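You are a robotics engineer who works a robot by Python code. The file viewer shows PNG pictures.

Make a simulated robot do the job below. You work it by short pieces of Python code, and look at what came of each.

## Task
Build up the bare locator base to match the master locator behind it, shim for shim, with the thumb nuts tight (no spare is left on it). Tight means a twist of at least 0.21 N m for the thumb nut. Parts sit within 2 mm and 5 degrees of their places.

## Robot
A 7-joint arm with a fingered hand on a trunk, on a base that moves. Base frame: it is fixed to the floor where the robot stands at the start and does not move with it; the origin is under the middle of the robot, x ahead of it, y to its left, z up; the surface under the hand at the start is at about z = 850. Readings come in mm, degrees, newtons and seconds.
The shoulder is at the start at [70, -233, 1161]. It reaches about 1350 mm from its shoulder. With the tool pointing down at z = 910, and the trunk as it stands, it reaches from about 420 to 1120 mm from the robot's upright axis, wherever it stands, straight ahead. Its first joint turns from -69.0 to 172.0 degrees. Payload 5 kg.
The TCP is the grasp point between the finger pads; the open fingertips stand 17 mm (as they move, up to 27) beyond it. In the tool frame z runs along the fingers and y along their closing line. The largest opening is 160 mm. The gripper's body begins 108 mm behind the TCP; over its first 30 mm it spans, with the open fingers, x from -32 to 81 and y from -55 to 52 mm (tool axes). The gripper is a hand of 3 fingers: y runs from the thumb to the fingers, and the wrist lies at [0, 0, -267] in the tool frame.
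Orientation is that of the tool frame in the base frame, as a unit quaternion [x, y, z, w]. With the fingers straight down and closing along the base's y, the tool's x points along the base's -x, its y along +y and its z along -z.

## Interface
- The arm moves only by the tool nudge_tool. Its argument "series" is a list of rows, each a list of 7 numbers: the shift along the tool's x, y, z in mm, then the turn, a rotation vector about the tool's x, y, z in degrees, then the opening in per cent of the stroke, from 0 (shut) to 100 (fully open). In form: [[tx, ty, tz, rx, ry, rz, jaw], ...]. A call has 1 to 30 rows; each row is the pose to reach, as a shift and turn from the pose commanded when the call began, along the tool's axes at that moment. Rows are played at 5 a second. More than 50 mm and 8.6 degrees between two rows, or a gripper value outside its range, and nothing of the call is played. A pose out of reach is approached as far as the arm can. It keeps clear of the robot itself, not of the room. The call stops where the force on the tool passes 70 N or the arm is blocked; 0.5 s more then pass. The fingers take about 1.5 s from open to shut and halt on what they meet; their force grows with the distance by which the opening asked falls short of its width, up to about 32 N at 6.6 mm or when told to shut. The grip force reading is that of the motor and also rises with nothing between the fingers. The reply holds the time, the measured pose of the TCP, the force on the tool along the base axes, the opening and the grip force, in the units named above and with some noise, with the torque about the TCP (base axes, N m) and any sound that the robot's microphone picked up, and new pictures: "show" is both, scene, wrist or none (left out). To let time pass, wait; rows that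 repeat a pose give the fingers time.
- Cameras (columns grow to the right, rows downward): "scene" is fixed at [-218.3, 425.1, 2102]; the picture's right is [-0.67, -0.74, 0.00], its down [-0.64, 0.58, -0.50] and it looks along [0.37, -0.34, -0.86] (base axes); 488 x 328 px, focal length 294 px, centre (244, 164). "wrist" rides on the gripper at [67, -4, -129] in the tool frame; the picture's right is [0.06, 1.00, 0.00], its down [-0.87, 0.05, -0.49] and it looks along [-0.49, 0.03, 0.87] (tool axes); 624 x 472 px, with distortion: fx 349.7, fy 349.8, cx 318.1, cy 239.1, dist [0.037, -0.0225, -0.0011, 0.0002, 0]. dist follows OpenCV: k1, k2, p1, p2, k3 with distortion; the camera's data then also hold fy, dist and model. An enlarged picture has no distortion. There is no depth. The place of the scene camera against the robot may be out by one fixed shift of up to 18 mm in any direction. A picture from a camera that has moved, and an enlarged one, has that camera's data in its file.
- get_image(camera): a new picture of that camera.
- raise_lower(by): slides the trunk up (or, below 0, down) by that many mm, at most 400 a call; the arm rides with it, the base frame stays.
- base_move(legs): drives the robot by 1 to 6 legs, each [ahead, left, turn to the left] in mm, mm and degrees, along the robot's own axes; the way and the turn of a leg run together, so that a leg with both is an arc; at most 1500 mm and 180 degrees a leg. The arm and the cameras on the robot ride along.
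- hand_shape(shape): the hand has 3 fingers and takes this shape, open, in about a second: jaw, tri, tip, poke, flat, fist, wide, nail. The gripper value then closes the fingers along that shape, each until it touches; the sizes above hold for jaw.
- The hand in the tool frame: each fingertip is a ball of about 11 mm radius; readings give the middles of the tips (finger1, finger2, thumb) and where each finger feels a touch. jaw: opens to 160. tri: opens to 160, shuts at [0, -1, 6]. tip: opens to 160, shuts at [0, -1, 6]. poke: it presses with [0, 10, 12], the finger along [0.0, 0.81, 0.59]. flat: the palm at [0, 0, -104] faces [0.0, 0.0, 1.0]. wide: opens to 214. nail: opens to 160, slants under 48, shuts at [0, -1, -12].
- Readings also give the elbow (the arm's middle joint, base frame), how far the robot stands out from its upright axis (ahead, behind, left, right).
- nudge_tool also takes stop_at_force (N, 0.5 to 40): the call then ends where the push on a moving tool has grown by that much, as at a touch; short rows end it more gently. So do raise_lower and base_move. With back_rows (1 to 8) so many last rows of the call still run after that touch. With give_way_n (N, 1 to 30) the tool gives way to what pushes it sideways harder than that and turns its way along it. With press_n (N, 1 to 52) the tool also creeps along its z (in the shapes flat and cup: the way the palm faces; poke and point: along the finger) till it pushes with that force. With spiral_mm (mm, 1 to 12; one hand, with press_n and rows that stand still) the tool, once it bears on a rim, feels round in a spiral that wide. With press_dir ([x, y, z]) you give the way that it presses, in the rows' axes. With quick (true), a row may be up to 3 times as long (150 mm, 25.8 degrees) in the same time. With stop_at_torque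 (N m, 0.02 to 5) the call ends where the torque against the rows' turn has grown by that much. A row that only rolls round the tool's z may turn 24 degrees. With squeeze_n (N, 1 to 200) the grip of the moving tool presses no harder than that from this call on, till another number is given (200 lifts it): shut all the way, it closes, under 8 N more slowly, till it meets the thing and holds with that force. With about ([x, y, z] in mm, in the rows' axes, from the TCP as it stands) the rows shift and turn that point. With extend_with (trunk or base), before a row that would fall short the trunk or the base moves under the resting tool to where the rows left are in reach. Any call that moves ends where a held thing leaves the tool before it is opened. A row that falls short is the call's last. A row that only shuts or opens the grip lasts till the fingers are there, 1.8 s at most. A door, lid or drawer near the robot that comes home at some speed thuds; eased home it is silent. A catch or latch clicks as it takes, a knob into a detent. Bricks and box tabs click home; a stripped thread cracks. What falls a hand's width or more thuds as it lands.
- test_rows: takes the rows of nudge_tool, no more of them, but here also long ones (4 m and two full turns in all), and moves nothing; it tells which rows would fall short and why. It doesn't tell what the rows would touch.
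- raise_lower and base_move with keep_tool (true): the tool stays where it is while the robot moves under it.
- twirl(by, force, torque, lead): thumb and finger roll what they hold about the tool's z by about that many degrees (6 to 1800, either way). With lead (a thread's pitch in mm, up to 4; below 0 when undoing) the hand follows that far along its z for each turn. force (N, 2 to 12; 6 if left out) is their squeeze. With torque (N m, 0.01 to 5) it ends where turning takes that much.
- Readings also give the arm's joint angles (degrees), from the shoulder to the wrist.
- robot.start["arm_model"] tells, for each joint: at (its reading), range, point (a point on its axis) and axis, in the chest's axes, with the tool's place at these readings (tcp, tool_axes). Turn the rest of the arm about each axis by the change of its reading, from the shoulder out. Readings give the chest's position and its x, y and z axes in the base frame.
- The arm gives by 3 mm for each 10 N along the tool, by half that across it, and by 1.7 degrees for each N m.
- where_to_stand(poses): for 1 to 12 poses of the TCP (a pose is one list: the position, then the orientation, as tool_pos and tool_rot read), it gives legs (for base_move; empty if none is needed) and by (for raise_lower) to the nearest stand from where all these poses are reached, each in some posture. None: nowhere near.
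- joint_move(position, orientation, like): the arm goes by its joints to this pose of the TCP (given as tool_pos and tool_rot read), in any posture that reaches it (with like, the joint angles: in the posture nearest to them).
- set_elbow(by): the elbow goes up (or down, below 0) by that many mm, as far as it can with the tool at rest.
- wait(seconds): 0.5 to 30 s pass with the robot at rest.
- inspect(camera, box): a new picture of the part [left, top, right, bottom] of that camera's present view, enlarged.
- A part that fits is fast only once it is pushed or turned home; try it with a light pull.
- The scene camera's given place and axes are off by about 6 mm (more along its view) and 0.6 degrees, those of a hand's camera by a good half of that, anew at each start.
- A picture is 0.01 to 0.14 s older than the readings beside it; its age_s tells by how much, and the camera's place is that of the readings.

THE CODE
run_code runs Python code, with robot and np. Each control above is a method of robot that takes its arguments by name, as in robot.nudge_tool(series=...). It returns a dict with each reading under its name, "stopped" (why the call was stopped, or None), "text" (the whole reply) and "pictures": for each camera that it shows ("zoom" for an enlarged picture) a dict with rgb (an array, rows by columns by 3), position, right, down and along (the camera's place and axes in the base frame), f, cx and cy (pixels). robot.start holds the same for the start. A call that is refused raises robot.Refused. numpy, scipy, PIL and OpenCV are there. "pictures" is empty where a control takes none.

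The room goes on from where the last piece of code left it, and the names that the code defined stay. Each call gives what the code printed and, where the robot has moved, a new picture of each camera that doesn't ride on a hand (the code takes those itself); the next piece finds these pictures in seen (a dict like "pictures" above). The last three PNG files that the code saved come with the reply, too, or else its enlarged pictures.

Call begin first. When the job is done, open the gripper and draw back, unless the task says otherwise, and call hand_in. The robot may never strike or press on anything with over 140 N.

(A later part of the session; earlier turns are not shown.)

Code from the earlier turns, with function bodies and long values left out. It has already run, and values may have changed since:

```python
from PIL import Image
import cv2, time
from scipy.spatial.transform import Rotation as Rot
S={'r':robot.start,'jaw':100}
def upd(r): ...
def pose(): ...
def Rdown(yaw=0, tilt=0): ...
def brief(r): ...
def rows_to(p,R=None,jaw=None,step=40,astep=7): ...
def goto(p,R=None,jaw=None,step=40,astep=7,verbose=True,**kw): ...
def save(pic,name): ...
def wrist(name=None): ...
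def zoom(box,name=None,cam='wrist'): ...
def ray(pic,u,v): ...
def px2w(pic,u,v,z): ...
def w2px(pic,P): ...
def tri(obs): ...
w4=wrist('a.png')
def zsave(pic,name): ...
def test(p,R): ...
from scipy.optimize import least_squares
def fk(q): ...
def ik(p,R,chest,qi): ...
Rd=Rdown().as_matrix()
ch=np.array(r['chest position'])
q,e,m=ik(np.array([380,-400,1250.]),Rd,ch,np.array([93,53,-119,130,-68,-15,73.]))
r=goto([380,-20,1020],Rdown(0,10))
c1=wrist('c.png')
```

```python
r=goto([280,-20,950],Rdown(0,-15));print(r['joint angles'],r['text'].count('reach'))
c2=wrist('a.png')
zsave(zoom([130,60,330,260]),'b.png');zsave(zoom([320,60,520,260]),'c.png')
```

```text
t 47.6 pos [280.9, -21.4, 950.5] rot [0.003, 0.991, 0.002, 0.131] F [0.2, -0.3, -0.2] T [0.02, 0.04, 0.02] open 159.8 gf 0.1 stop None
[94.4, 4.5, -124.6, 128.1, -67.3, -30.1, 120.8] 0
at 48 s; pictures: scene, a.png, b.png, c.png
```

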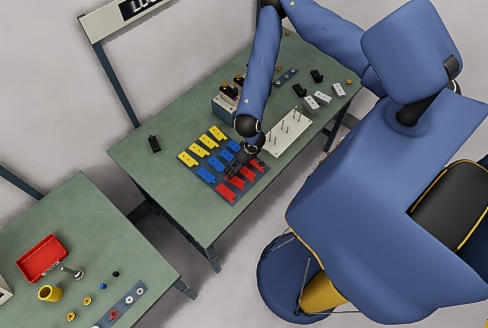

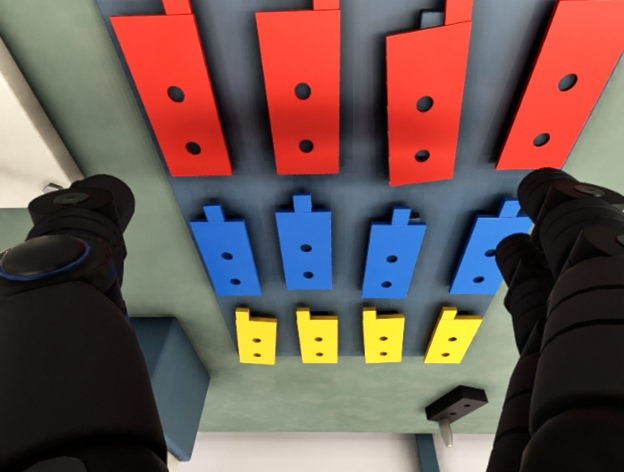

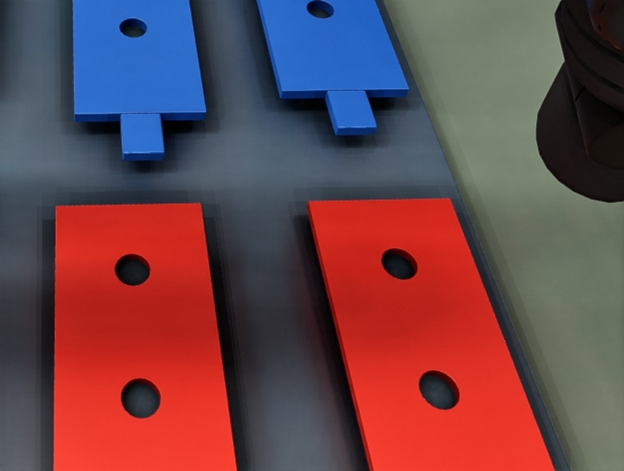

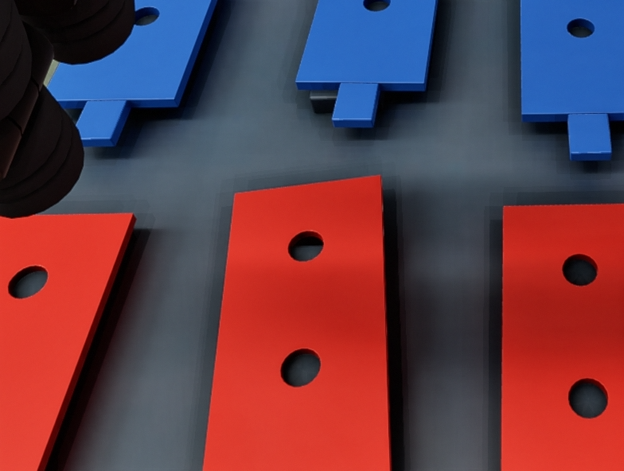

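```python
CAL=[]
def shot():
    r=upd(robot.wait(seconds=0.5)); p=wrist(); p['tp']=np.array(r['tool_pos']);p['tq']=np.array(r['tool_rot']); return p
for p,yaw,tilt in [([340,-20,960],0,0),([420,-20,960],0,20),([400,-20,1050],0,15),([380,-60,980],35,10),([390,-40,1000],70,15),([380,0,980],0,5),([380,20,980],-35,10),([390,10,1000],-70,15),([380,20,930],-20,0)]:
    r=goto(p,Rdown(yaw,tilt),verbose=False);print(r['tool_pos'],r['joint angles'],r['text'].count('reach'),r['stopped'])
    CAL.append(shot())
def holes(pic,cols='rby'):
    im=pic['rgb'].astype(np.float32)
    s=im.sum(2)+20
    r,g,b=im[...,0],im[...,1],im[...,2]
    ms={'r':(r-np.maximum(g,b))/s>0.25,'b':((b-r)/s>0.25)&(b>70),'y':((np.minimum(r,g)-b)/s>0.2)&(r>g)}
    out=[]
    for c in cols:
        cs,h=cv2.findContours(ms[c].astype(np.uint8),cv2.RETR_CCOMP,cv2.CHAIN_APPROX_NONE)
        if h is None: continue
        for k,cc in enumerate(cs):
            if h[0][k][3]>=0 and len(cc)>=12:
                (u,v),(a,b_),an=cv2.fitEllipse(cc)
                ar=cv2.contourArea(cc)
                if ar>0.85*np.pi*a*b_/4 and min(a,b_)/max(a,b_)>0.4: out.append((c,u,v,a,b_))
    return out
tiles=[]
for p in CAL:
    im=p['rgb'].copy()
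    for c,u,v,a,b in holes(p): cv2.circle(im,(int(round(u)),int(round(v))),2,(0,255,0),-1)
    tiles.append(cv2.resize(im,(416,315)))
Image.fromarray(np.vstack([np.hstack(tiles[i:i+3]) for i in (0,3,6)])).save('a.png')
```

```text
[338.6, -19.5, 960.0] [95.3, 12.0, -120.1, 116.9, -62.0, -8.3, 100.9] 0 None
[420.3, -19.4, 960.9] [94.1, 11.5, -119.3, 94.7, -64.2, 21.4, 81.4] 0 None
[400.5, -20.8, 1048.8] [99.8, 14.6, -114.7, 104.8, -66.8, 18.4, 88.9] 0 None
[381.4, -59.1, 979.8] [99.3, 12.2, -122.8, 109.3, -63.4, 7.2, 58.5] 0 None
[389.7, -40.6, 1000.8] [104.3, 2.7, -126.6, 106.8, -65.2, 11.6, 28.5] 0 None
[380.1, 0.2, 981.1] [95.5, 12.0, -117.0, 109.6, -63.6, 0.9, 95.4] 0 None
[381.0, 19.5, 979.1] [90.9, 15.1, -111.8, 107.2, -63.6, 3.0, 125.3] 0 None
[388.0, 11.9, 1000.8] [87.0, 23.2, -105.8, 111.8, -61.3, -3.0, 156.4] 0 None
[383.0, 18.0, 931.6] [90.4, 9.9, -116.9, 107.6, -64.4, -7.9, 115.7] 0 None
at 66 s; pictures: scene, a.png
```

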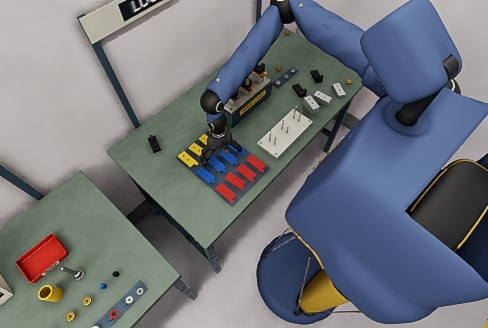

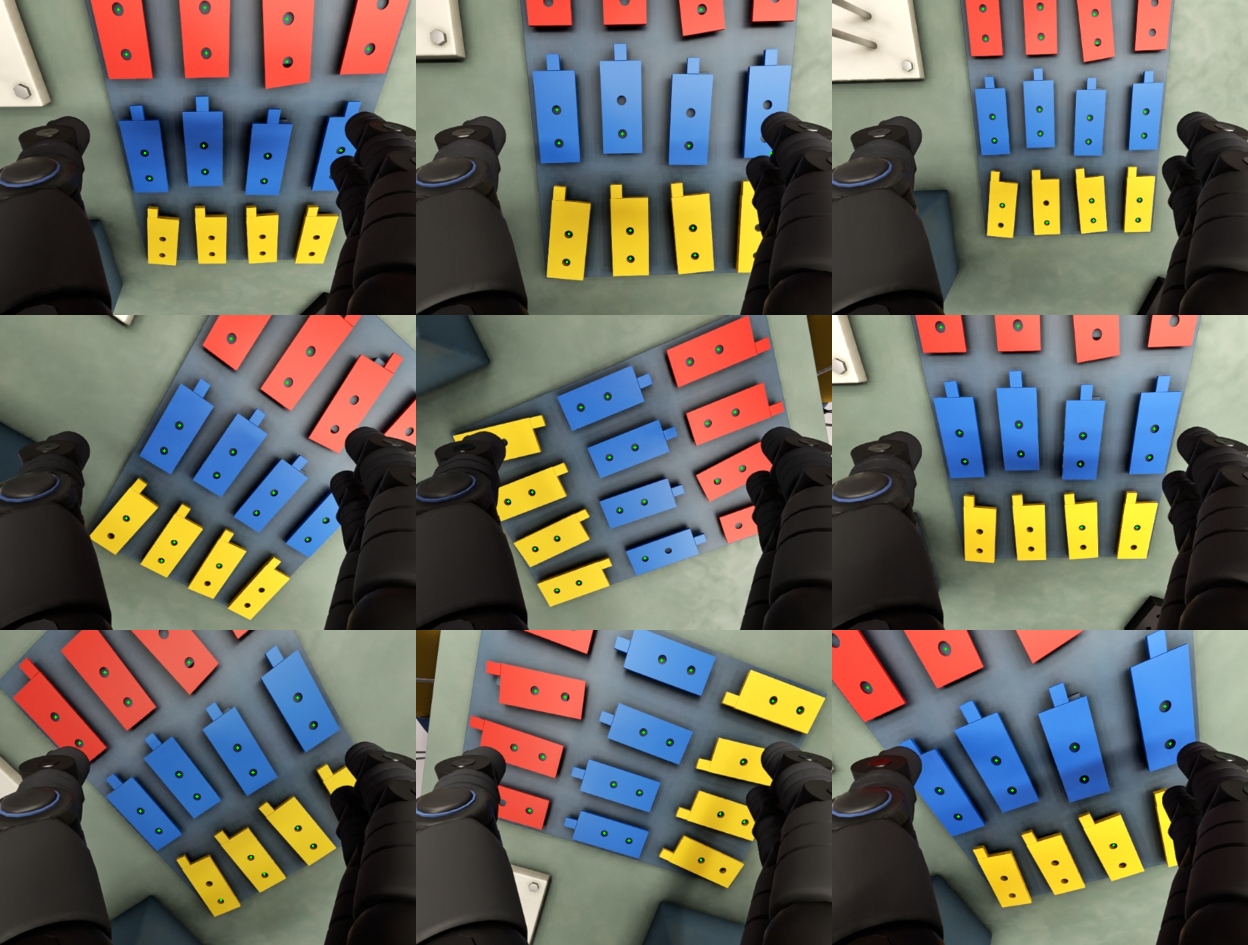

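```python
from scipy import ndimage as ndi
def refine_hole(img,u,v,rad,frac=0.6,nr=48):
    # img: float 2D, bright surround, dark hole; returns ellipse of the top rim
    for it in range(2):
        ang=np.linspace(0,2*np.pi,nr,endpoint=False);rr=np.arange(0,rad*1.7+1.5,0.1)
        X=u+np.cos(ang)[:,None]*rr;Y=v+np.sin(ang)[:,None]*rr
        P=ndi.map_coordinates(img,[Y,X],order=1,mode='nearest')
        bg=np.median(P[:,-8:]);pts=[]
        for k in range(nr):
            p=P[k];lo=p[:int(len(p)*0.75)].min()
            # outermost drop
            idx=np.where(p<bg-0.25*(bg-lo))[0]
            if len(idx)==0 or idx[-1]>=len(p)-1: continue
            j=idx[-1];lo2=p[max(0,j-18):j+1].min();th=(bg+lo2)/2
            while j>0 and p[j]>th: j-=1
            pts.append([X[k,j],Y[k,j]])
        if len(pts)<nr*0.7: return None
        pts=np.array(pts,np.float32);(u,v),(a,b),an=cv2.fitEllipse(pts)
        t=np.radians(an);d=pts-[u,v];x=d@[np.cos(t),np.sin(t)];y=d@[-np.sin(t),np.cos(t)]
        e=np.abs(np.hypot(x/(a/2),y/(b/2))-1)*min(a,b)/2
        ok=e<max(0.3,2.5*np.median(e))
        if ok.sum()>12: (u,v),(a,b),an=cv2.fitEllipse(pts[ok])
    return u,v,a,b,float(np.median(e))
ref=[]
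for p in CAL+[c1,c2,w4]:
    for c,u,v,a,b in holes(p):
        P=px2w(p,u,v,863)
        if not any(np.linalg.norm(P-q[1])<10 for q in ref): ref.append((c,P))
print(len(ref))
obs=[]
for i,p in enumerate(CAL+[c1,c2]):
    for j,(c,P) in enumerate(ref):
        u,v=w2px(p,P)[0]
        if not(15<u<609 and 15<v<457): continue
        img=p['rgb'][...,2 if c=='b' else 0].astype(float)
        rad=4*350/np.linalg.norm(P-p['position'])
        # snap to darkest blob
        sm=ndi.gaussian_filter(img,rad*0.5);k=int(rad*1.3)
        sub=sm[int(v)-k:int(v)+k+1,int(u)-k:int(u)+k+1]
        if sub.size==0 or np.median(img[max(0,int(v)-2*k):int(v)+2*k,max(0,int(u)-2*k):int(u)+2*k])<110: continue
        a,b=np.unravel_index(sub.argmin(),sub.shape)
        h=refine_hole(img,int(u)-k+b,int(v)-k+a,rad)
        if h and h[4]<0.25: obs.append((i,j,h[0],h[1],max(h[2],h[3])*((P-p['position'])@p['along'])/350))
print(len(obs),np.median([o[4] for o in obs]))
VV=CAL+[c1,c2]
def corr(pic,x):
    q=dict(pic);M=np.stack([pic['right'],pic['down'],pic['along']],1)
    q['position']=np.array(pic['position'])+M@x[:3];M2=M@Rot.from_rotvec(x[3:6],degrees=True).as_matrix()
    q['right'],q['down'],q['along']=M2.T;return q
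def res(x):
    Ps=x[6:].reshape(-1,3);pr=[w2px(corr(p,x),Ps) for p in VV]
    return np.concatenate([pr[i][j]-[u,v] for i,j,u,v,_ in obs]+[x[:3]/20])
x0=np.r_[np.zeros(6),np.array([P for c,P in ref]).ravel()]
s=least_squares(res,x0,loss='soft_l1',f_scale=0.5)
e=s.fun[:-3].reshape(-1,2);print(s.x[:6],np.sqrt((e**2).sum(1).mean()),np.median(np.linalg.norm(e,axis=1)))
for i in range(len(VV)):
    m=[k for k,o in enumerate(obs) if o[0]==i];print(i,len(m),e[m].mean(0),e[m].std(0))
HP=s.x[6:].reshape(-1,3)
for (c,_),P in sorted(zip(ref,HP),key=lambda t:(t[0][0],round(t[1][1]/60+0.3),t[1][0])): print(c,P)
```

```text
26
214 9.22193829787831
[-0.39  6.02 -8.23  0.25 -0.47  0.27] 1.075243698231525 0.8241476885009164
0 20 [-0.35  0.06] [0.25 0.28]
1 13 [ 0.22 -1.84] [0.39 0.41]
2 21 [0.51 0.08] [0.4 0.4]
3 22 [-1.07  0.21] [0.44 0.24]
4 21 [0.01 0.36] [0.17 0.29]
5 18 [-0.7  -0.78] [0.21 0.18]
6 19 [-0.11  0.91] [0.1  0.16]
7 20 [-0.12  0.28] [0.3 0.4]
8 16 [1.52 0.3 ] [0.92 0.58]
9 20 [ 0.56 -1.26] [0.25 0.29]
10 24 [ 0.18 -0.05] [0.1  0.13]
b [398.38 -92.76 870.38]
b [431.77 -90.1  870.32]
b [384.93 -27.94 870.41]
b [418.31 -25.29 870.41]
b [393.3   43.   870.46]
b [426.72  44.55 870.39]
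b [381.37 120.02 870.01]
b [414.64 122.3  870.44]
b [421.72 108.08 861.85]
b [425.07 128.59 861.96]
r [ 266.9  -103.1   870.21]
r [ 300.18 -100.43  870.13]
r [261.27 -32.34 870.38]
r [294.46 -29.77 870.2 ]
r [265.03  36.42 870.22]
r [297.61  43.62 870.01]
r [249.92 108.7  871.  ]
r [283.59 111.88 869.67]
y [531.04 -78.46 871.38]
y [564.37 -80.52 871.22]
y [523.99 -11.46 871.43]
y [557.41  -8.84 871.19]
y [517.08  57.63 871.39]
y [550.04  63.18 871.38]
y [512.49 130.03 871.51]
y [545.72 132.62 871.51]
at 66 s; pictures: none, as the robot has not moved
```

```python
good=[j for j in range(len(ref)) if HP[j][2]>865]
obs2=[o for o in obs if o[1] in good]
nV=len(VV)
def corrv(pic,x,d):
    q=corr(pic,x);Rr=Rot.from_rotvec(d[3:],degrees=True).as_matrix()
    q['position']=q['position']+d[:3]
    for k in ('right','down','along'): q[k]=Rr@q[k]
    return q
oi=np.array([o[0] for o in obs2]);oj=np.array([o[1] for o in obs2]);ouv=np.array([o[2:4] for o in obs2])
def res2(x,sp=0.7,sr=0.15):
    D=x[6:6+6*nV].reshape(-1,6);Ps=x[6+6*nV:].reshape(-1,3)
    pr=np.array([w2px(corrv(p,x,D[i]),Ps) for i,p in enumerate(VV)])
    return np.concatenate([(pr[oi,oj]-ouv).ravel()/0.2,x[:3]/4,x[3:6]/0.4,D[:,:3].ravel()/sp,D[:,3:].ravel()/sr])
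x0=np.r_[np.zeros(6+6*nV),HP.ravel()]
s2=least_squares(res2,x0,loss='soft_l1',f_scale=2,max_nfev=30)
e=s2.fun[:2*len(obs2)].reshape(-1,2)*0.2;print(s2.x[:6],np.sqrt((e**2).sum(1).mean()),np.median(np.linalg.norm(e,axis=1)))
print(s2.x[6:6+6*nV].reshape(-1,6))
HP2=s2.x[6+6*nV:].reshape(-1,3)
L=sorted([(ref[j][0],HP2[j]) for j in good],key=lambda t:(t[0],round(t[1][1]/68+0.4),t[1][0]))
for a,b in zip(L[::2],L[1::2]): print(a[0],a[1],b[1],np.linalg.norm(a[1]-b[1]).round(2),np.degrees(np.arctan2(b[1][1]-a[1][1],b[1][0]-a[1][0])).round(1))
```

```text
[-1.32  3.34 -1.22 -0.02 -0.28 -0.1 ] 0.05549510905835372 0.04544594170774275
[[-0.05  0.12  0.01 -0.03 -0.04 -0.09]
 [-0.39  0.25 -0.56  0.02  0.06  0.07]
 [-0.63  0.21  0.29  0.01 -0.08  0.11]
 [ 0.81 -0.32  0.23  0.   -0.05  0.07]
 [ 0.35  0.23  0.06  0.03 -0.01 -0.05]
 [-0.42 -0.45 -0.35 -0.06  0.09 -0.02]
 [ 0.4  -0.44  0.55 -0.05 -0.05 -0.05]
 [ 0.12 -0.48  0.77 -0.02 -0.04 -0.09]
 [ 0.3   0.52 -0.13  0.02 -0.02  0.  ]
 [-0.23  0.35 -1.42  0.03  0.12  0.05]
 [-0.21 -0.02  0.24 -0.01  0.06 -0.01]]
b [398.96 -91.51 867.94] [431.77 -88.69 867.94] 32.93 4.9
b [385.35 -27.94 867.8 ] [418.17 -25.1  867.87] 32.94 4.9
b [393.15  41.87 867.75] [426.05  43.64 867.72] 32.95 3.1
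b [380.89 117.28 867.69] [413.74 120.11 867.7 ] 32.97 4.9
r [ 269.85 -102.66  867.01] [302.62 -99.87 866.95] 32.88 4.9
r [263.8  -33.13 866.97] [296.54 -30.32 866.84] 32.86 4.9
r [266.93  34.62 866.96] [298.95  41.83 866.88] 32.82 12.7
r [251.67 106.01 866.88] [284.49 108.8  866.91] 32.94 4.9
y [529.49 -76.61 869.08] [562.42 -78.43 868.97] 32.98 -3.2
y [522.18 -10.76 869.01] [555.1   -7.95 868.84] 33.04 4.9
y [515.1   57.23 868.75] [547.54  62.98 868.78] 32.95 10.1
y [510.3  128.59 868.67] [543.09 131.37 868.77] 32.91 4.8
at 66 s; pictures: none, as the robot has not moved
```

```python
XC=s2.x[:6].copy()
SH={}
for k,(a,b) in enumerate(zip(L[::2],L[1::2])): SH[a[0]+str(k%4)]=(a[1].copy(),b[1].copy())
# nominal mount
ms=[];rs=[]
for p in CAL:
    Rt=Rot.from_quat(p['tq']);ms.append(Rt.inv().apply(p['position']-p['tp']));rs.append(Rt.inv()*Rot.from_matrix(np.stack([p['right'],p['down'],p['along']],1)))
MP=np.mean(ms,0);MR=Rot.concatenate(rs).mean();print(MP,np.std(ms,0),MR.as_matrix())
def C(pic): return corr(pic,XC)
def toolpose(pic):
    Rt=Rot.from_matrix(np.stack([pic['right'],pic['down'],pic['along']],1))*MR.inv()
    return np.array(pic['position'])-Rt.apply(MP),Rt
goto([380,0,1060],Rdown(0,0),verbose=False)
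BV=[]
for p,yaw,tilt in [([330,-240,1030],5,10),([320,-335,1030],5,5),([330,-430,1030],5,10),([380,-335,1060],5,25),([330,-335,1040],60,10),([330,-335,1040],-50,10)]:
    r=goto(p,Rdown(yaw,tilt),verbose=False);print(r['tool_pos'],r['joint angles'],r['text'].count('reach'),r['stopped'])
    BV.append(shot())
Image.fromarray(np.vstack([np.hstack([p['rgb'] for p in BV[i:i+2]]) for i in (0,2,4)])).save('a.png')
```

```text
[  66.5    -3.36 -128.1 ] [0.91 0.27 0.72] [[ 0.06 -0.87 -0.49]
 [ 1.    0.05  0.03]
 [-0.   -0.49  0.87]]
[329.4, -240.8, 1028.6] [101.5, 36.9, -121.4, 124.0, -66.8, 4.2, 78.0] 0 None
[319.2, -333.0, 1030.1] [104.4, 48.7, -124.7, 128.9, -67.2, -2.7, 70.6] 0 None
[330.1, -430.1, 1029.7] [106.8, 56.1, -128.0, 122.4, -70.2, 3.6, 57.2] 0 None
[381.4, -335.6, 1061.7] [103.9, 39.1, -124.0, 108.2, -76.2, 24.2, 57.9] 0 None
[330.0, -333.7, 1037.4] [106.7, 40.4, -128.5, 127.6, -70.1, -2.7, 21.5] 0 None
[330.9, -336.2, 1040.5] [103.9, 54.8, -121.9, 126.8, -64.2, 3.1, 118.4] 0 None
at 82 s; pictures: scene, a.png
```

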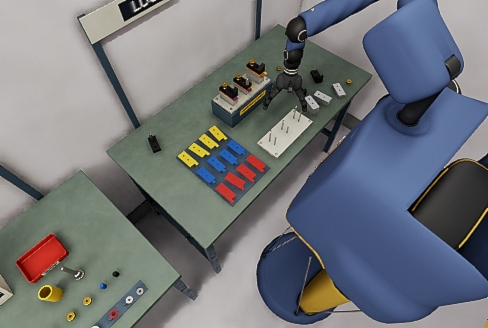

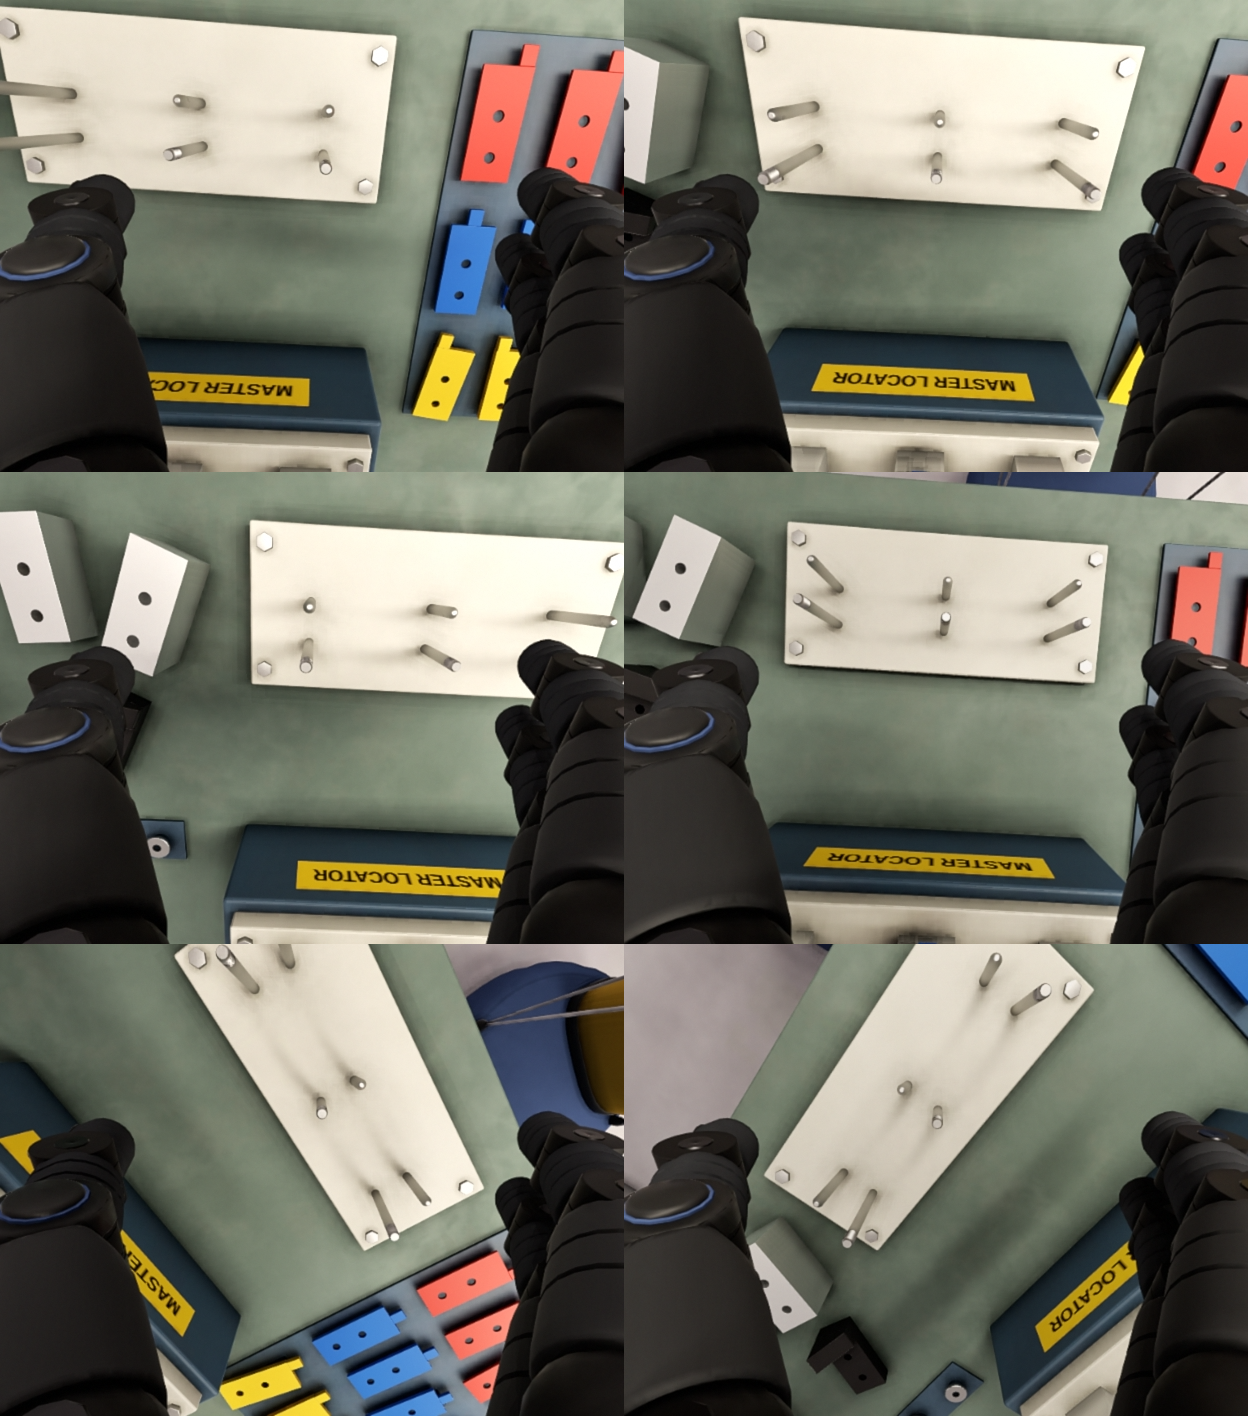

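```python
def bright(pic,u,v,k=4):
    g=pic['rgb'].astype(float);g=g[...,2]
    u0,v0=int(round(u)),int(round(v))
    return u,v
tips={'Ad':[(1,148,115),(2,310,134),(3,186,86),(5,192,259)],
'As':[(1,140,180),(2,306,194),(3,174,126),(4,223,8),(5,223,299)],
'Bd':[(0,177,100),(1,316,119),(2,454,140),(3,323,108),(4,361,140),(5,277,143)],
'Bs':[(0,169,155),(1,312,178),(2,454,193),(3,321,145),(4,322,168),(5,313,179)],
'Cd':[(0,329,111),(1,471,134),(2,613,150),(3,454,111),(4,427,259),(5,373,13)],
'Cs':[(0,326,168),(1,470,193),(3,461,150),(4,394,293),(5,420,46)]}
PIN={}
for k,v in tips.items():
    P,e=tri([(C(BV[i]),u,w) for i,u,w in v]);PIN[k]=P;print(k,P,e)
tl=[]
for k in tips:
    row=[]
    for p in BV:
        u,v=w2px(C(p),PIN[k])[0]
        M=np.array([[8,0,80-8*u],[0,8,80-8*v]]);im=cv2.warpAffine(p['rgb'],M,(160,160),flags=cv2.INTER_CUBIC);cv2.drawMarker(im,(80,80),(0,255,0),cv2.MARKER_CROSS,10,1);row.append(im)
    tl.append(np.hstack(row))
Image.fromarray(np.vstack(tl)).save('a.png')
r=goto([330,-430,1040],Rdown(5,10))
for i in range(8):
    p=wrist();tp,tR=toolpose(p);print(p['position'],tp,p['age_s'])
    r=upd(robot.wait(seconds=0.5));print('   ',r['clock'],r['tool_pos'],r['chest position'])
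```

```text
Ad [ 302.9  -441.62  942.91] [1.03, 0.55, 0.25, 0.9]
As [ 336.26 -438.62  964.46] [0.76, 0.36, 0.39, 0.49, 1.02]
Bd [ 294.04 -341.47  915.89] [1.92, 2.66, 0.44, 0.77, 0.88, 0.8]
Bs [ 327.84 -339.08  936.53] [1.46, 1.32, 0.73, 0.08, 1.0, 0.81]
Cd [ 286.09 -241.19  930.91] [1.18, 1.77, 0.6, 0.25, 1.27, 0.8]
Cs [ 319.21 -238.77  952.29] [0.81, 2.09, 0.35, 1.92, 0.59]
t 85.0 pos [328.7, -428.6, 1041.2] rot [-0.042, 0.995, -0.003, -0.087] F [-0.6, -0.7, -0.1] T [0.01, -0.02, -0.01] open 159.8 gf 0.1 stop None
[ 286.5 -437.2 1178.6] [ 329.18 -430.16 1040.86] 0.03
    85.5 [328.8, -428.5, 1041.2] [-209.8, -66.2, 1489.5]
[ 286.7 -437.1 1178.6] [ 329.38 -430.06 1040.86] 0.039
    86.0 [328.8, -428.5, 1041.2] [-209.9, -66.2, 1489.5]
[ 286.6 -437.1 1178.6] [ 329.29 -430.05 1040.87] 0.047
    86.5 [328.8, -428.5, 1041.2] [-209.9, -66.2, 1489.5]
[ 286.6 -437.1 1178.6] [ 329.28 -430.06 1040.86] 0.023
    87.0 [328.8, -428.5, 1041.2] [-209.9, -66.2, 1489.5]
[ 286.6 -437.1 1178.6] [ 329.29 -430.06 1040.87] 0.031
    87.6 [328.8, -428.6, 1041.2] [-209.9, -66.2, 1489.5]
[ 286.6 -437.1 1178.6] [ 329.28 -430.06 1040.86] 0.04
    88.1 [328.8, -428.6, 1041.2] [-209.9, -66.2, 1489.5]
[ 286.6 -437.1 1178.6] [ 329.28 -430.06 1040.86] 0.049
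    88.6 [328.8, -428.6, 1041.2] [-209.9, -66.2, 1489.5]
[ 286.6 -437.1 1178.6] [ 329.28 -430.06 1040.86] 0.024
    89.1 [328.8, -428.5, 1041.2] [-209.9, -66.2, 1489.5]
at 89 s; pictures: scene, a.png
```

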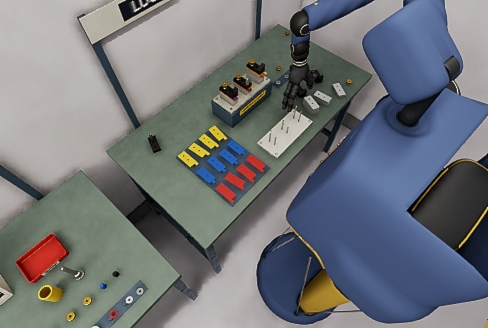

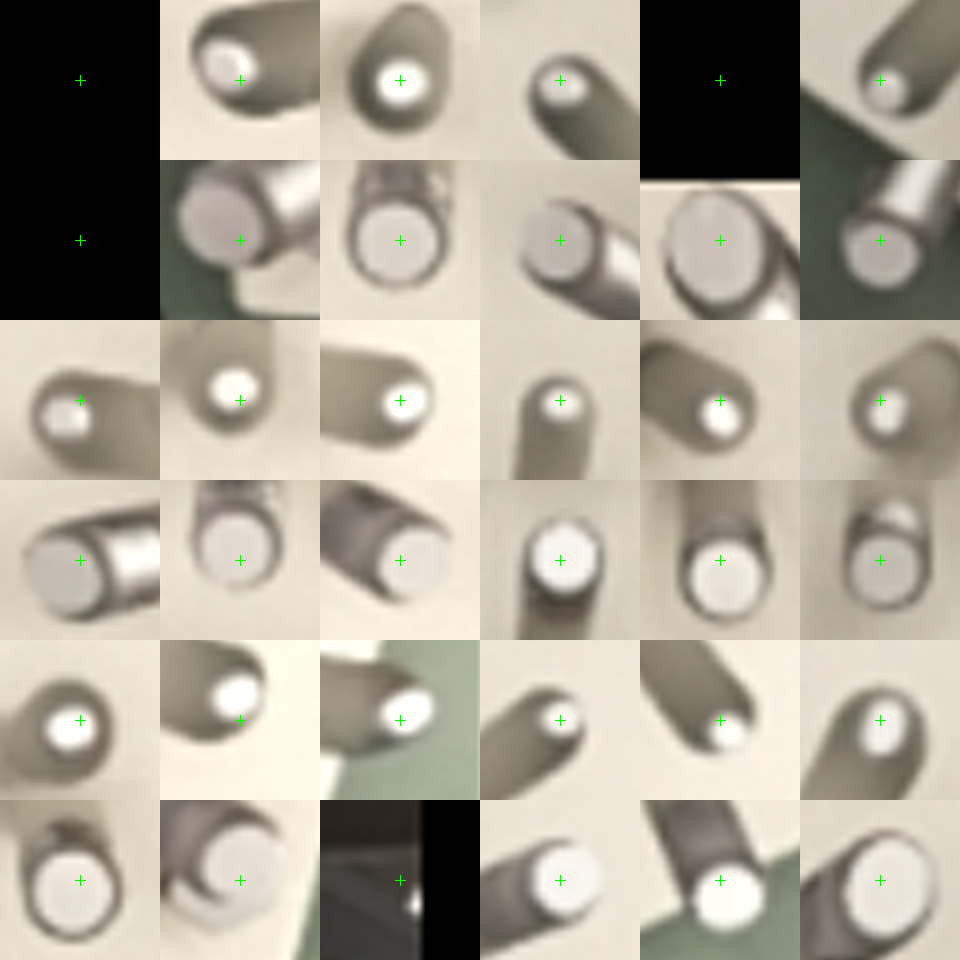

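```python
D=s2.x[6:6+6*nV].reshape(-1,6)
for i,p in enumerate(CAL+BV):
    tp,tR=toolpose(p);Rt=Rot.from_quat(p['tq'])
    print(i,'tool-cam',p['tp']-tp,(Rt*tR.inv()).as_rotvec(degrees=True),' inTool',Rt.inv().apply(p['position']-p['tp']),' D',D[i] if i<9 else '')
```

```text
0 tool-cam [-1.09  0.12  0.28] [ 0.   -0.07 -0.18]  inTool [  65.25   -3.69 -127.89]  D [-0.05  0.12  0.01 -0.03 -0.04 -0.09]
1 tool-cam [-0.5   0.25 -0.83] [-0.    0.06  0.23]  inTool [  66.45   -3.54 -128.98]  D [-0.39  0.25 -0.56  0.02  0.06  0.07]
2 tool-cam [-0.66  0.44 -0.73] [-0.01  0.07  0.13]  inTool [  66.21   -3.76 -128.89]  D [-0.63  0.21  0.29  0.01 -0.08  0.11]
3 tool-cam [ 0.44 -0.19 -0.33] [ 0.04 -0.08  0.11]  inTool [  66.61   -2.9  -128.48]  D [ 0.81 -0.32  0.23  0.   -0.05  0.07]
4 tool-cam [-0.64 -0.82 -0.35] [ 0.02  0.07 -0.09]  inTool [  65.64   -3.55 -128.7 ]  D [ 0.35  0.23  0.06  0.03 -0.01 -0.05]
5 tool-cam [-0.81 -0.45 -0.29] [-0.04  0.06 -0.13]  inTool [  65.84   -3.14 -128.38]  D [-0.42 -0.45 -0.35 -0.06  0.09 -0.02]
6 tool-cam [ 1.8  -1.51  0.82] [-0.05 -0.03 -0.13]  inTool [  68.54   -3.29 -126.94]  D [ 0.4  -0.44  0.55 -0.05 -0.05 -0.05]
7 tool-cam [ 0.24 -0.56  0.8 ] [ 0.03 -0.07 -0.05]  inTool [  66.89   -3.24 -127.17]  D [ 0.12 -0.48  0.77 -0.02 -0.04 -0.09]
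8 tool-cam [ 0.48 -0.25  0.62] [0.01 0.01 0.1 ]  inTool [  67.08   -3.16 -127.47]  D [ 0.3   0.52 -0.13  0.02 -0.02  0.  ]
9 tool-cam [-1.43  0.1   1.37] [-0.01 -0.01 -0.1 ]  inTool [  64.84   -3.69 -127.01]  D 
10 tool-cam [ 0.7   1.99 -0.52] [-0.06 -0.05  0.05]  inTool [  67.32   -5.37 -128.58]  D 
11 tool-cam [0.38 1.09 0.3 ] [-0.03 -0.25 -0.02]  inTool [  66.37   -4.56 -128.  ]  D 
12 tool-cam [-0.55 -0.9  -0.06] [ 0.04 -0.02 -0.02]  inTool [  65.9    -2.42 -128.46]  D 
13 tool-cam [-1.81 -0.47 -1.12] [ 0.04 -0.1   0.07]  inTool [  65.22   -4.8  -129.52]  D 
14 tool-cam [ 0.31 -0.7  -0.36] [-0.1 -0.   0.1]  inTool [  67.1    -3.23 -128.41]  D
at 89 s; pictures: none, as the robot has not moved
```

```python
def blend(pic,w):
    q=dict(pic)
    if 'tp' not in pic: return q
    Rc=Rot.from_matrix(np.stack([pic['right'],pic['down'],pic['along']],1));Rt=Rot.from_quat(pic['tq'])
    R2=Rt*MR;P2=pic['tp']+Rt.apply(MP)
    Rb=Rot.from_rotvec((R2*Rc.inv()).as_rotvec()*w)*Rc
    q['position']=(1-w)*np.array(pic['position'])+w*P2
    q['right'],q['down'],q['along']=Rb.as_matrix().T
    return q
m9=oi<9
for w in (0,0.5,1,1.3):
    V2=[blend(p,w) for p in CAL]
    def r3(x):
        Ps=x[6:].reshape(-1,3);pr=np.array([w2px(corr(p,x),Ps) for p in V2])
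        return np.concatenate([(pr[oi[m9],oj[m9]]-ouv[m9]).ravel(),x[:3]/4])
    s=least_squares(r3,np.r_[XC,HP2.ravel()],max_nfev=20)
    e=s.fun[:-3].reshape(-1,2);Ps=s.x[6:].reshape(-1,3)
    print(w,s.x[:6],np.sqrt((e**2).sum(1).mean()),Ps[good][:,2].mean())
```

```text
0 [ 0.39  3.38 -3.78 -0.07 -0.64  0.61] 0.9692679972882533 739.8999967758322
0.5 [-0.45  2.38 -1.59 -0.23 -0.56  0.45] 0.6643374438549573 592.7256865855925
1 [-1.28  1.43  0.3  -0.39 -0.47  0.28] 0.8567491066008535 945.5979724847948
1.3 [-1.78  0.88  1.28 -0.48 -0.42  0.18] 1.1411438225952966 1113.5159464538456
at 89 s; pictures: none, as the robot has not moved
```

```python
W=0.55
RV=[]
for p,yaw,tilt in [([330,-580,1030],0,15),([330,-720,1030],0,15),([330,-850,1000],0,15),([470,-750,1030],0,20),([470,-600,1030],0,20),([590,-640,980],0,15)]:
    r=goto(p,Rdown(yaw,tilt),verbose=False);print(r['tool_pos'],r['joint angles'],r['text'].count('reach'),r['stopped'])
    RV.append(shot())
Image.fromarray(np.vstack([np.hstack([p['rgb'] for p in RV[i:i+2]]) for i in (0,2,4)])).save('a.png')
zsave(zoom([280,190,380,330]),'b.png')
```

```text
[329.9, -582.5, 1028.2] [110.7, 65.4, -132.5, 111.4, -76.6, 9.1, 41.2] 0 None
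[329.0, -718.5, 1031.0] [114.7, 72.4, -135.7, 100.1, -81.0, 9.5, 23.8] 0 None
[329.2, -848.4, 1000.5] [109.5, 74.1, -134.8, 84.1, -79.5, 9.8, 7.3] 0 None
[470.9, -749.8, 1032.1] [103.4, 55.4, -131.2, 72.3, -83.1, 20.7, 11.4] 0 None
[468.9, -599.2, 1031.2] [105.4, 51.2, -131.0, 86.9, -79.1, 21.6, 29.9] 0 None
[589.6, -639.2, 981.0] [98.3, 42.2, -132.1, 65.0, -73.4, 25.6, 20.1] 0 None
at 101 s; pictures: scene, a.png, b.png
```

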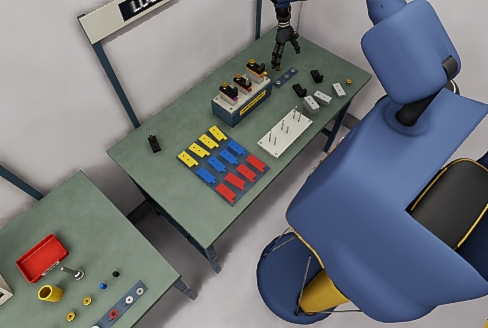

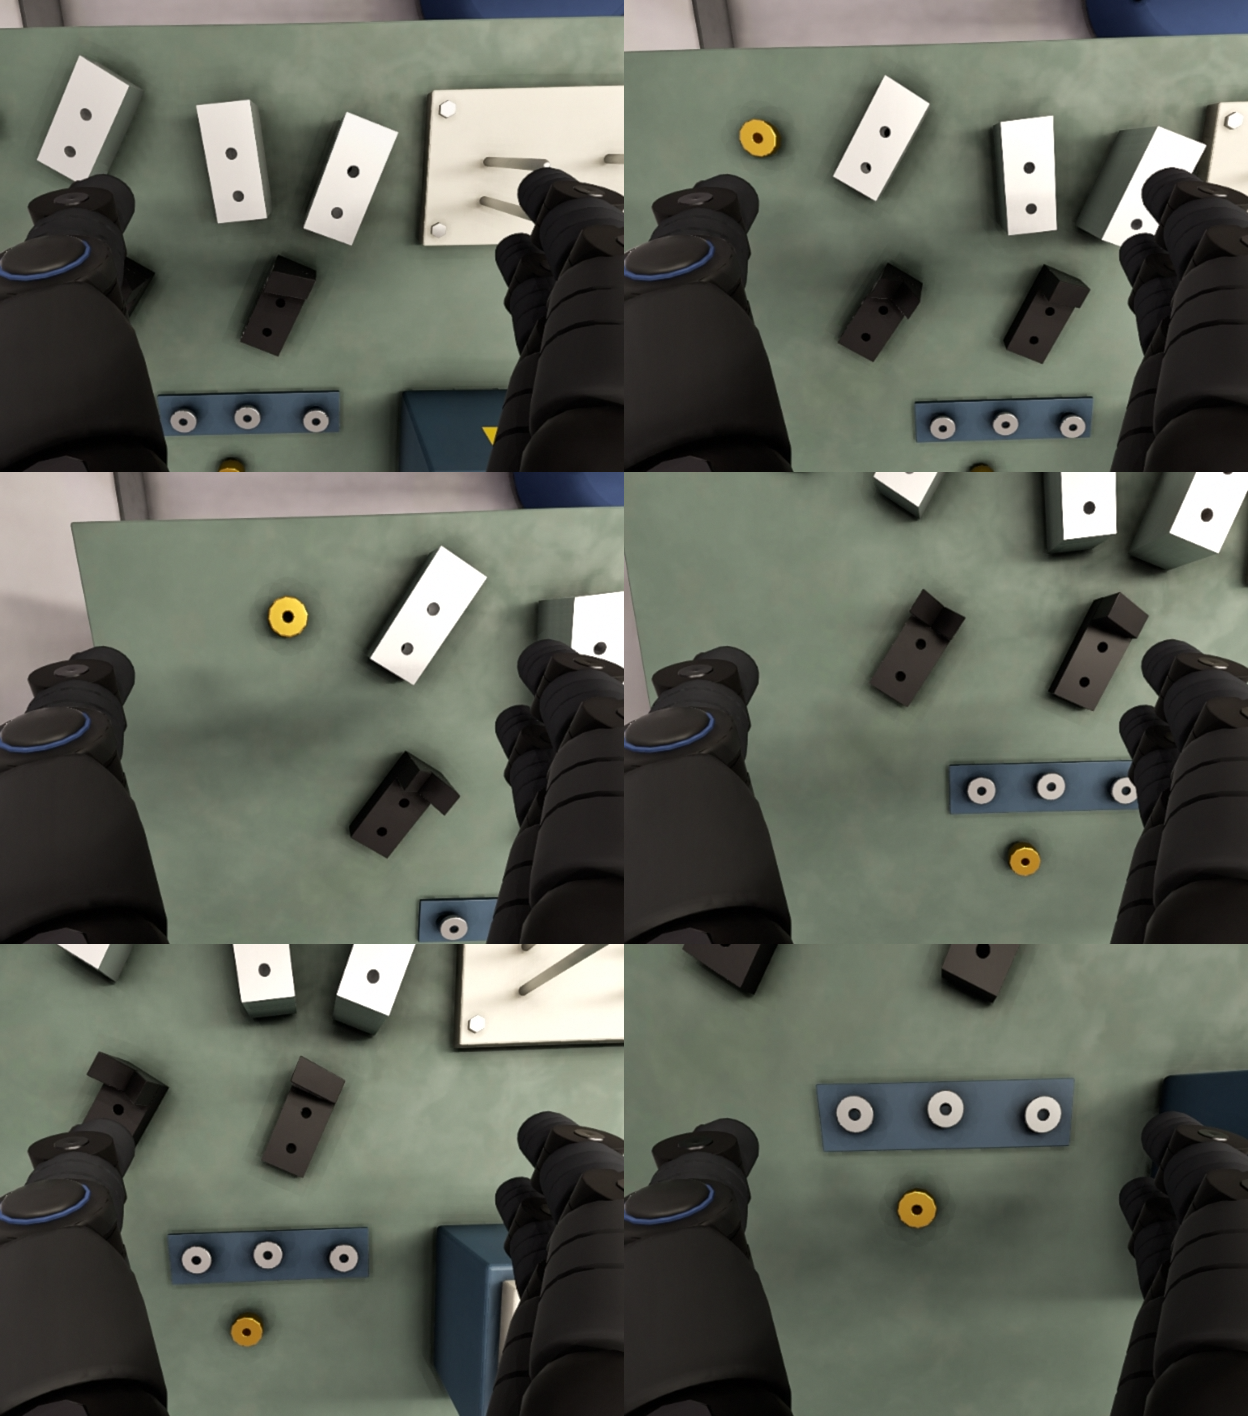

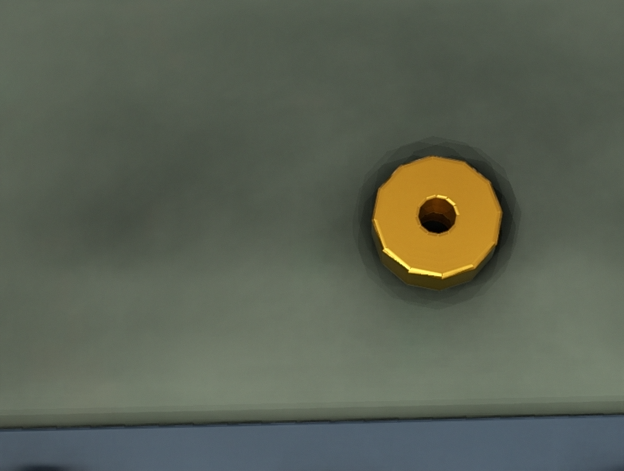

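```python
def C(pic): return corr(blend(pic,W),XC)
# recalibrate with blend, per-view errors
VV=[blend(p,W) for p in CAL]+[c1,c2]
s2=least_squares(lambda x:res2(x,0.4,0.06),np.r_[XC,np.zeros(6*nV),HP2.ravel()],loss='soft_l1',f_scale=2,max_nfev=20)
print(s2.x[:6]);XC=s2.x[:6].copy();HP2=s2.x[6+6*nV:].reshape(-1,3)
L=sorted([(ref[j][0],HP2[j]) for j in good],key=lambda t:(t[0],round(t[1][1]/68+0.4),t[1][0]))
for k,(a,b) in enumerate(zip(L[::2],L[1::2])): SH[a[0]+str(k%4)]=(a[1].copy(),b[1].copy())
print(SH['r0'],SH['b0'],SH['y0'])
def gray(p): return p['rgb'].astype(float).mean(2)
def hole_at(p,u,v,dist,r=4.5,ch=None):
    img=gray(p) if ch is None else p['rgb'][...,ch].astype(float)
    h=refine_hole(img,u,v,r*p['f']/dist)
    return h
feat={'R1d':[(0,353,171)],'R1s':[(0,337,213),(1,512,224),(3,583,43),(4,373,32)],
'R2d':[(0,231,154),(1,405,168)],'R2s':[(0,238,196),(1,407,209),(3,465,36),(4,264,26),(2,600,176)],
'R3d':[(0,86,114),(1,261,131),(2,433,137)],'R3s':[(0,69,151),(1,242,168),(2,407,177)],
'Wd':[(0,280,303),(3,478,175),(4,306,168)],'Ws':[(0,267,332),(1,410,340),(3,460,210),(4,291,204)],
'Vd':[(1,259,310),(2,404,331),(3,296,172),(4,118,165)],'Vs':[(1,242,337),(2,382,360),(3,276,204)],
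'w1':[(0,316,421),(1,448,427),(4,344,314),(5,419,170)],'w2':[(0,247,418),(1,381,424),(3,427,314),(4,267,311),(5,321,165)],'w3':[(0,183,421),(1,318,428),(2,454,456),(3,357,318),(4,196,316),(5,230,170)],
'n1':[(3,401,389),(4,247,388),(5,293,265)],'n2':[(1,134,138),(2,288,145)]}
FP={}
for k,v in feat.items():
    ob=[]
    for i,u,w in v:
        d=np.linalg.norm(px2w(RV[i],u,w,880)-RV[i]['position'])
        h=hole_at(RV[i],u,w,d,4.5 if k[0]!='n' else 3.8)
        if h is None or np.hypot(h[0]-u,h[1]-w)>2: h=(u,w)
        ob.append((C(RV[i]),h[0],h[1]))
    if len(ob)>1:
        FP[k],e=tri(ob);print(k,FP[k],e)
FP['R1d']=px2w(C(RV[0]),353,171,FP['R1s'][2]);print(FP['R1d'])
for k in ('R1','R2','R3','W','V'):
    d=FP[k+'s']-FP[k+'d'];print(k,np.linalg.norm(d[:2]),np.degrees(np.arctan2(d[1],d[0])))
for k,uvs in {'R1':[(346,112),(398,132),(352,246),(304,228)],'R2':[(196,105),(250,100),(267,219),(218,224)]}.items():
    P=[px2w(C(RV[0]),u,v,FP[k+'s'][2]) for u,v in uvs];d=FP[k+'s']-FP[k+'d'];a=np.arctan2(d[1],d[0])
    print(k,[Rot.from_euler('z',-a).apply(p-FP[k+'d'])[:2] for p in P])
print('table corner etc',tri([(C(RV[0]),423,246),(C(RV[4]),453,108)]))
for k,v in tips.items():
    P,e=tri([(C(BV[i]),u,w) for i,u,w in v]);PIN[k]=P;print(k,P,e)
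print('plate corner',tri([(C(BV[0]),396,36),(C(BV[1]),520,46),(C(BV[3]),484,73),(C(BV[4]),483,245)]),tri([(C(BV[1]),115,17),(C(BV[2]),250,48),(C(BV[3]),164,50),(C(BV[5]),141,231)]))
```

```text
[-1.74  3.21 -0.35 -0.02 -0.29 -0.06]
(array([ 270.16, -102.75,  867.  ]), array([ 302.82, -100.  ,  866.95])) (array([398.83, -91.75, 867.94]), array([431.52, -88.96, 867.94])) (array([528.89, -76.99, 869.11]), array([561.68, -78.82, 869.02]))
R1s [ 348.68 -567.74  906.02] [0.28, 0.22, 0.37, 0.46]
R2d [ 310.63 -652.07  891.57] [0.17, 0.17]
R2s [ 335.79 -645.78  883.77] [8.4, 8.44, 5.08, 4.79, 25.21]
R3d [ 289.44 -767.94  877.5 ] [0.13, 0.34, 0.22]
R3s [ 318.58 -783.27  877.53] [0.12, 0.3, 0.19]
Wd [ 443.51 -610.95  868.54] [0.5, 0.45, 0.72]
Ws [ 474.37 -622.4   868.13] [0.52, 0.17, 0.34, 0.62]
Vd [ 450.27 -767.97  868.23] [0.28, 0.47, 0.38, 0.19]
Vs [ 478.91 -784.4   868.55] [0.07, 0.24, 0.22]
w1 [ 573.45 -569.18  866.58] [0.46, 0.17, 0.52, 0.04]
w2 [ 573.85 -639.57  866.39] [0.51, 0.05, 0.43, 0.58, 0.13]
w3 [ 581.6  -704.43  866.49] [0.64, 0.09, 0.35, 0.25, 0.56, 0.16]
n1 [ 651.16 -656.4   866.19] [0.24, 0.29, 0.22]
n2 [ 300.5  -873.57  867.51] [0.25, 0.25]
[ 316.81 -558.33  906.02]
R1 33.228995701824154 -16.46206605413591
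R2 25.931012322660962 14.026463528945387
R3 32.92078976802768 -27.751901408051125
W 32.91424675201079 -20.345193243084253
V 33.01368228381297 -29.856326535991936
R1 [array([-36.46, -19.95]), array([-36.77,  20.26]), array([54.  , 20.67]), array([ 53.38, -19.59])]
R2 [array([-39.58, -19.28]), array([-36.  ,  22.05]), array([56.45, 14.94]), array([ 53.37, -26.08])]
table corner etc (array([ 384.19, -482.27,  852.65]), [1.75, 1.75])
Ad [ 303.21 -441.23  943.66] [1.01, 0.35, 0.59, 0.68]
As [ 336.17 -438.23  965.1 ] [0.56, 0.21, 0.21, 0.83, 1.01]
Bd [ 294.15 -341.76  916.48] [1.1, 2.12, 0.67, 1.17, 0.59, 0.38]
Bs [ 327.73 -339.41  937.06] [0.75, 1.01, 0.29, 0.57, 1.09, 0.8]
Cd [ 286.25 -241.95  931.15] [0.42, 1.09, 0.12, 0.67, 0.94, 0.71]
Cs [ 319.08 -239.46  952.07] [0.48, 1.21, 0.73, 1.65, 1.02]
plate corner (array([ 225.62, -197.66,  865.44]), [0.28, 1.39, 0.17, 1.4]) (array([ 251.62, -496.04,  863.53]), [1.17, 0.14, 0.39, 1.27])
at 101 s; pictures: none, as the robot has not moved
```

```python
FP['R2s'],e=tri([(C(RV[i]),*hole_at(RV[i],u,w,280)[:2]) for i,u,w in [(0,238,196),(1,407,209),(3,465,36),(4,264,26)]]);print(FP['R2s'],e)
goto([400,-620,1030],Rdown(0,0))
def grip(j,n=2,**kw):
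    S['jaw']=j
    return upd(robot.nudge_tool(series=[[0,0,0,0,0,0,float(j)]]*n,**kw))
ims=[]
for sh in ('nail','tip','jaw'):
    r=upd(robot.hand_shape(shape=sh));print(sh,r['opening'],r['fingertips'])
    for j in (40,31,25,15):
        r=grip(j);print('  ',j,r['opening'],r['fingertips'],r['tool_pos'])
        if j in (25,15): ims.append(wrist()['rgb'])
Image.fromarray(np.vstack([np.hstack(ims[i:i+2]) for i in (0,2,4)])).save('a.png')
```

```text
[ 343.2  -646.36  890.07] [0.47, 0.27, 0.28, 0.47]
t 103.1 pos [400.8, -621.9, 1031.1] rot [0.0, 1.0, 0.003, -0.001] F [0.2, 0.0, 0.4] T [0.0, 0.01, -0.03] open 159.8 gf 0.1 stop None
nail 159.8 [[15.1, 90.1, 6.1], [-14.7, 89.6, 5.6], [0.2, -91.8, 4.1]]
   40 62.7 [[14.9, 42.9, 0.5], [-14.8, 41.6, 0.1], [-0.1, -43.9, -1.4]] [403.3, -620.4, 1031.6]
   31 49.4 [[15.1, 34.8, -10.5], [-14.9, 35.2, -10.8], [-0.6, -37.3, -12.5]] [403.1, -620.6, 1031.4]
   25 40.0 [[14.8, 31.0, -10.6], [-14.5, 30.6, -11.1], [0.1, -32.4, -12.5]] [403.1, -620.6, 1031.4]
   15 23.1 [[15.1, 22.7, -12.0], [-15.2, 22.9, -12.5], [0.7, -24.4, -13.5]] [403.1, -620.6, 1031.5]
tip 159.1 [[14.5, 88.1, 6.9], [-14.7, 87.8, 6.6], [0.4, -90.8, 6.2]]
   40 63.2 [[14.8, 41.9, 5.5], [-15.3, 41.8, 6.2], [0.3, -44.8, 5.1]] [403.1, -620.6, 1031.5]
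   31 50.9 [[14.7, 35.0, 5.9], [-14.2, 35.3, 5.6], [-0.1, -36.9, 3.3]] [403.1, -620.6, 1031.5]
   25 38.0 [[15.1, 29.0, 6.1], [-14.7, 29.5, 6.1], [-0.4, -31.2, 4.9]] [403.1, -620.6, 1031.4]
   15 23.4 [[14.5, 22.0, 6.1], [-14.2, 22.6, 5.9], [-0.1, -24.3, 4.9]] [403.1, -620.6, 1031.4]
jaw 160.2 [[14.7, 89.1, 6.8], [-14.9, 88.1, 7.3], [-0.2, -89.3, 6.6]]
   40 63.5 [[15.2, 42.2, 5.2], [-14.9, 41.6, 7.2], [0.0, -43.5, 5.6]] [403.1, -620.6, 1031.5]
   31 48.1 [[14.9, 35.2, 7.0], [-14.8, 33.7, 6.4], [0.4, -36.4, 5.1]] [403.1, -620.6, 1031.4]
   25 40.0 [[14.8, 30.1, 6.2], [-14.8, 30.5, 6.1], [0.3, -31.4, 5.2]] [403.1, -620.6, 1031.5]
   15 22.3 [[15.2, 20.1, 5.5], [-15.3, 20.8, 6.4], [0.2, -21.6, 4.3]] [403.1, -620.6, 1031.5]
at 124 s; pictures: scene, a.png
```

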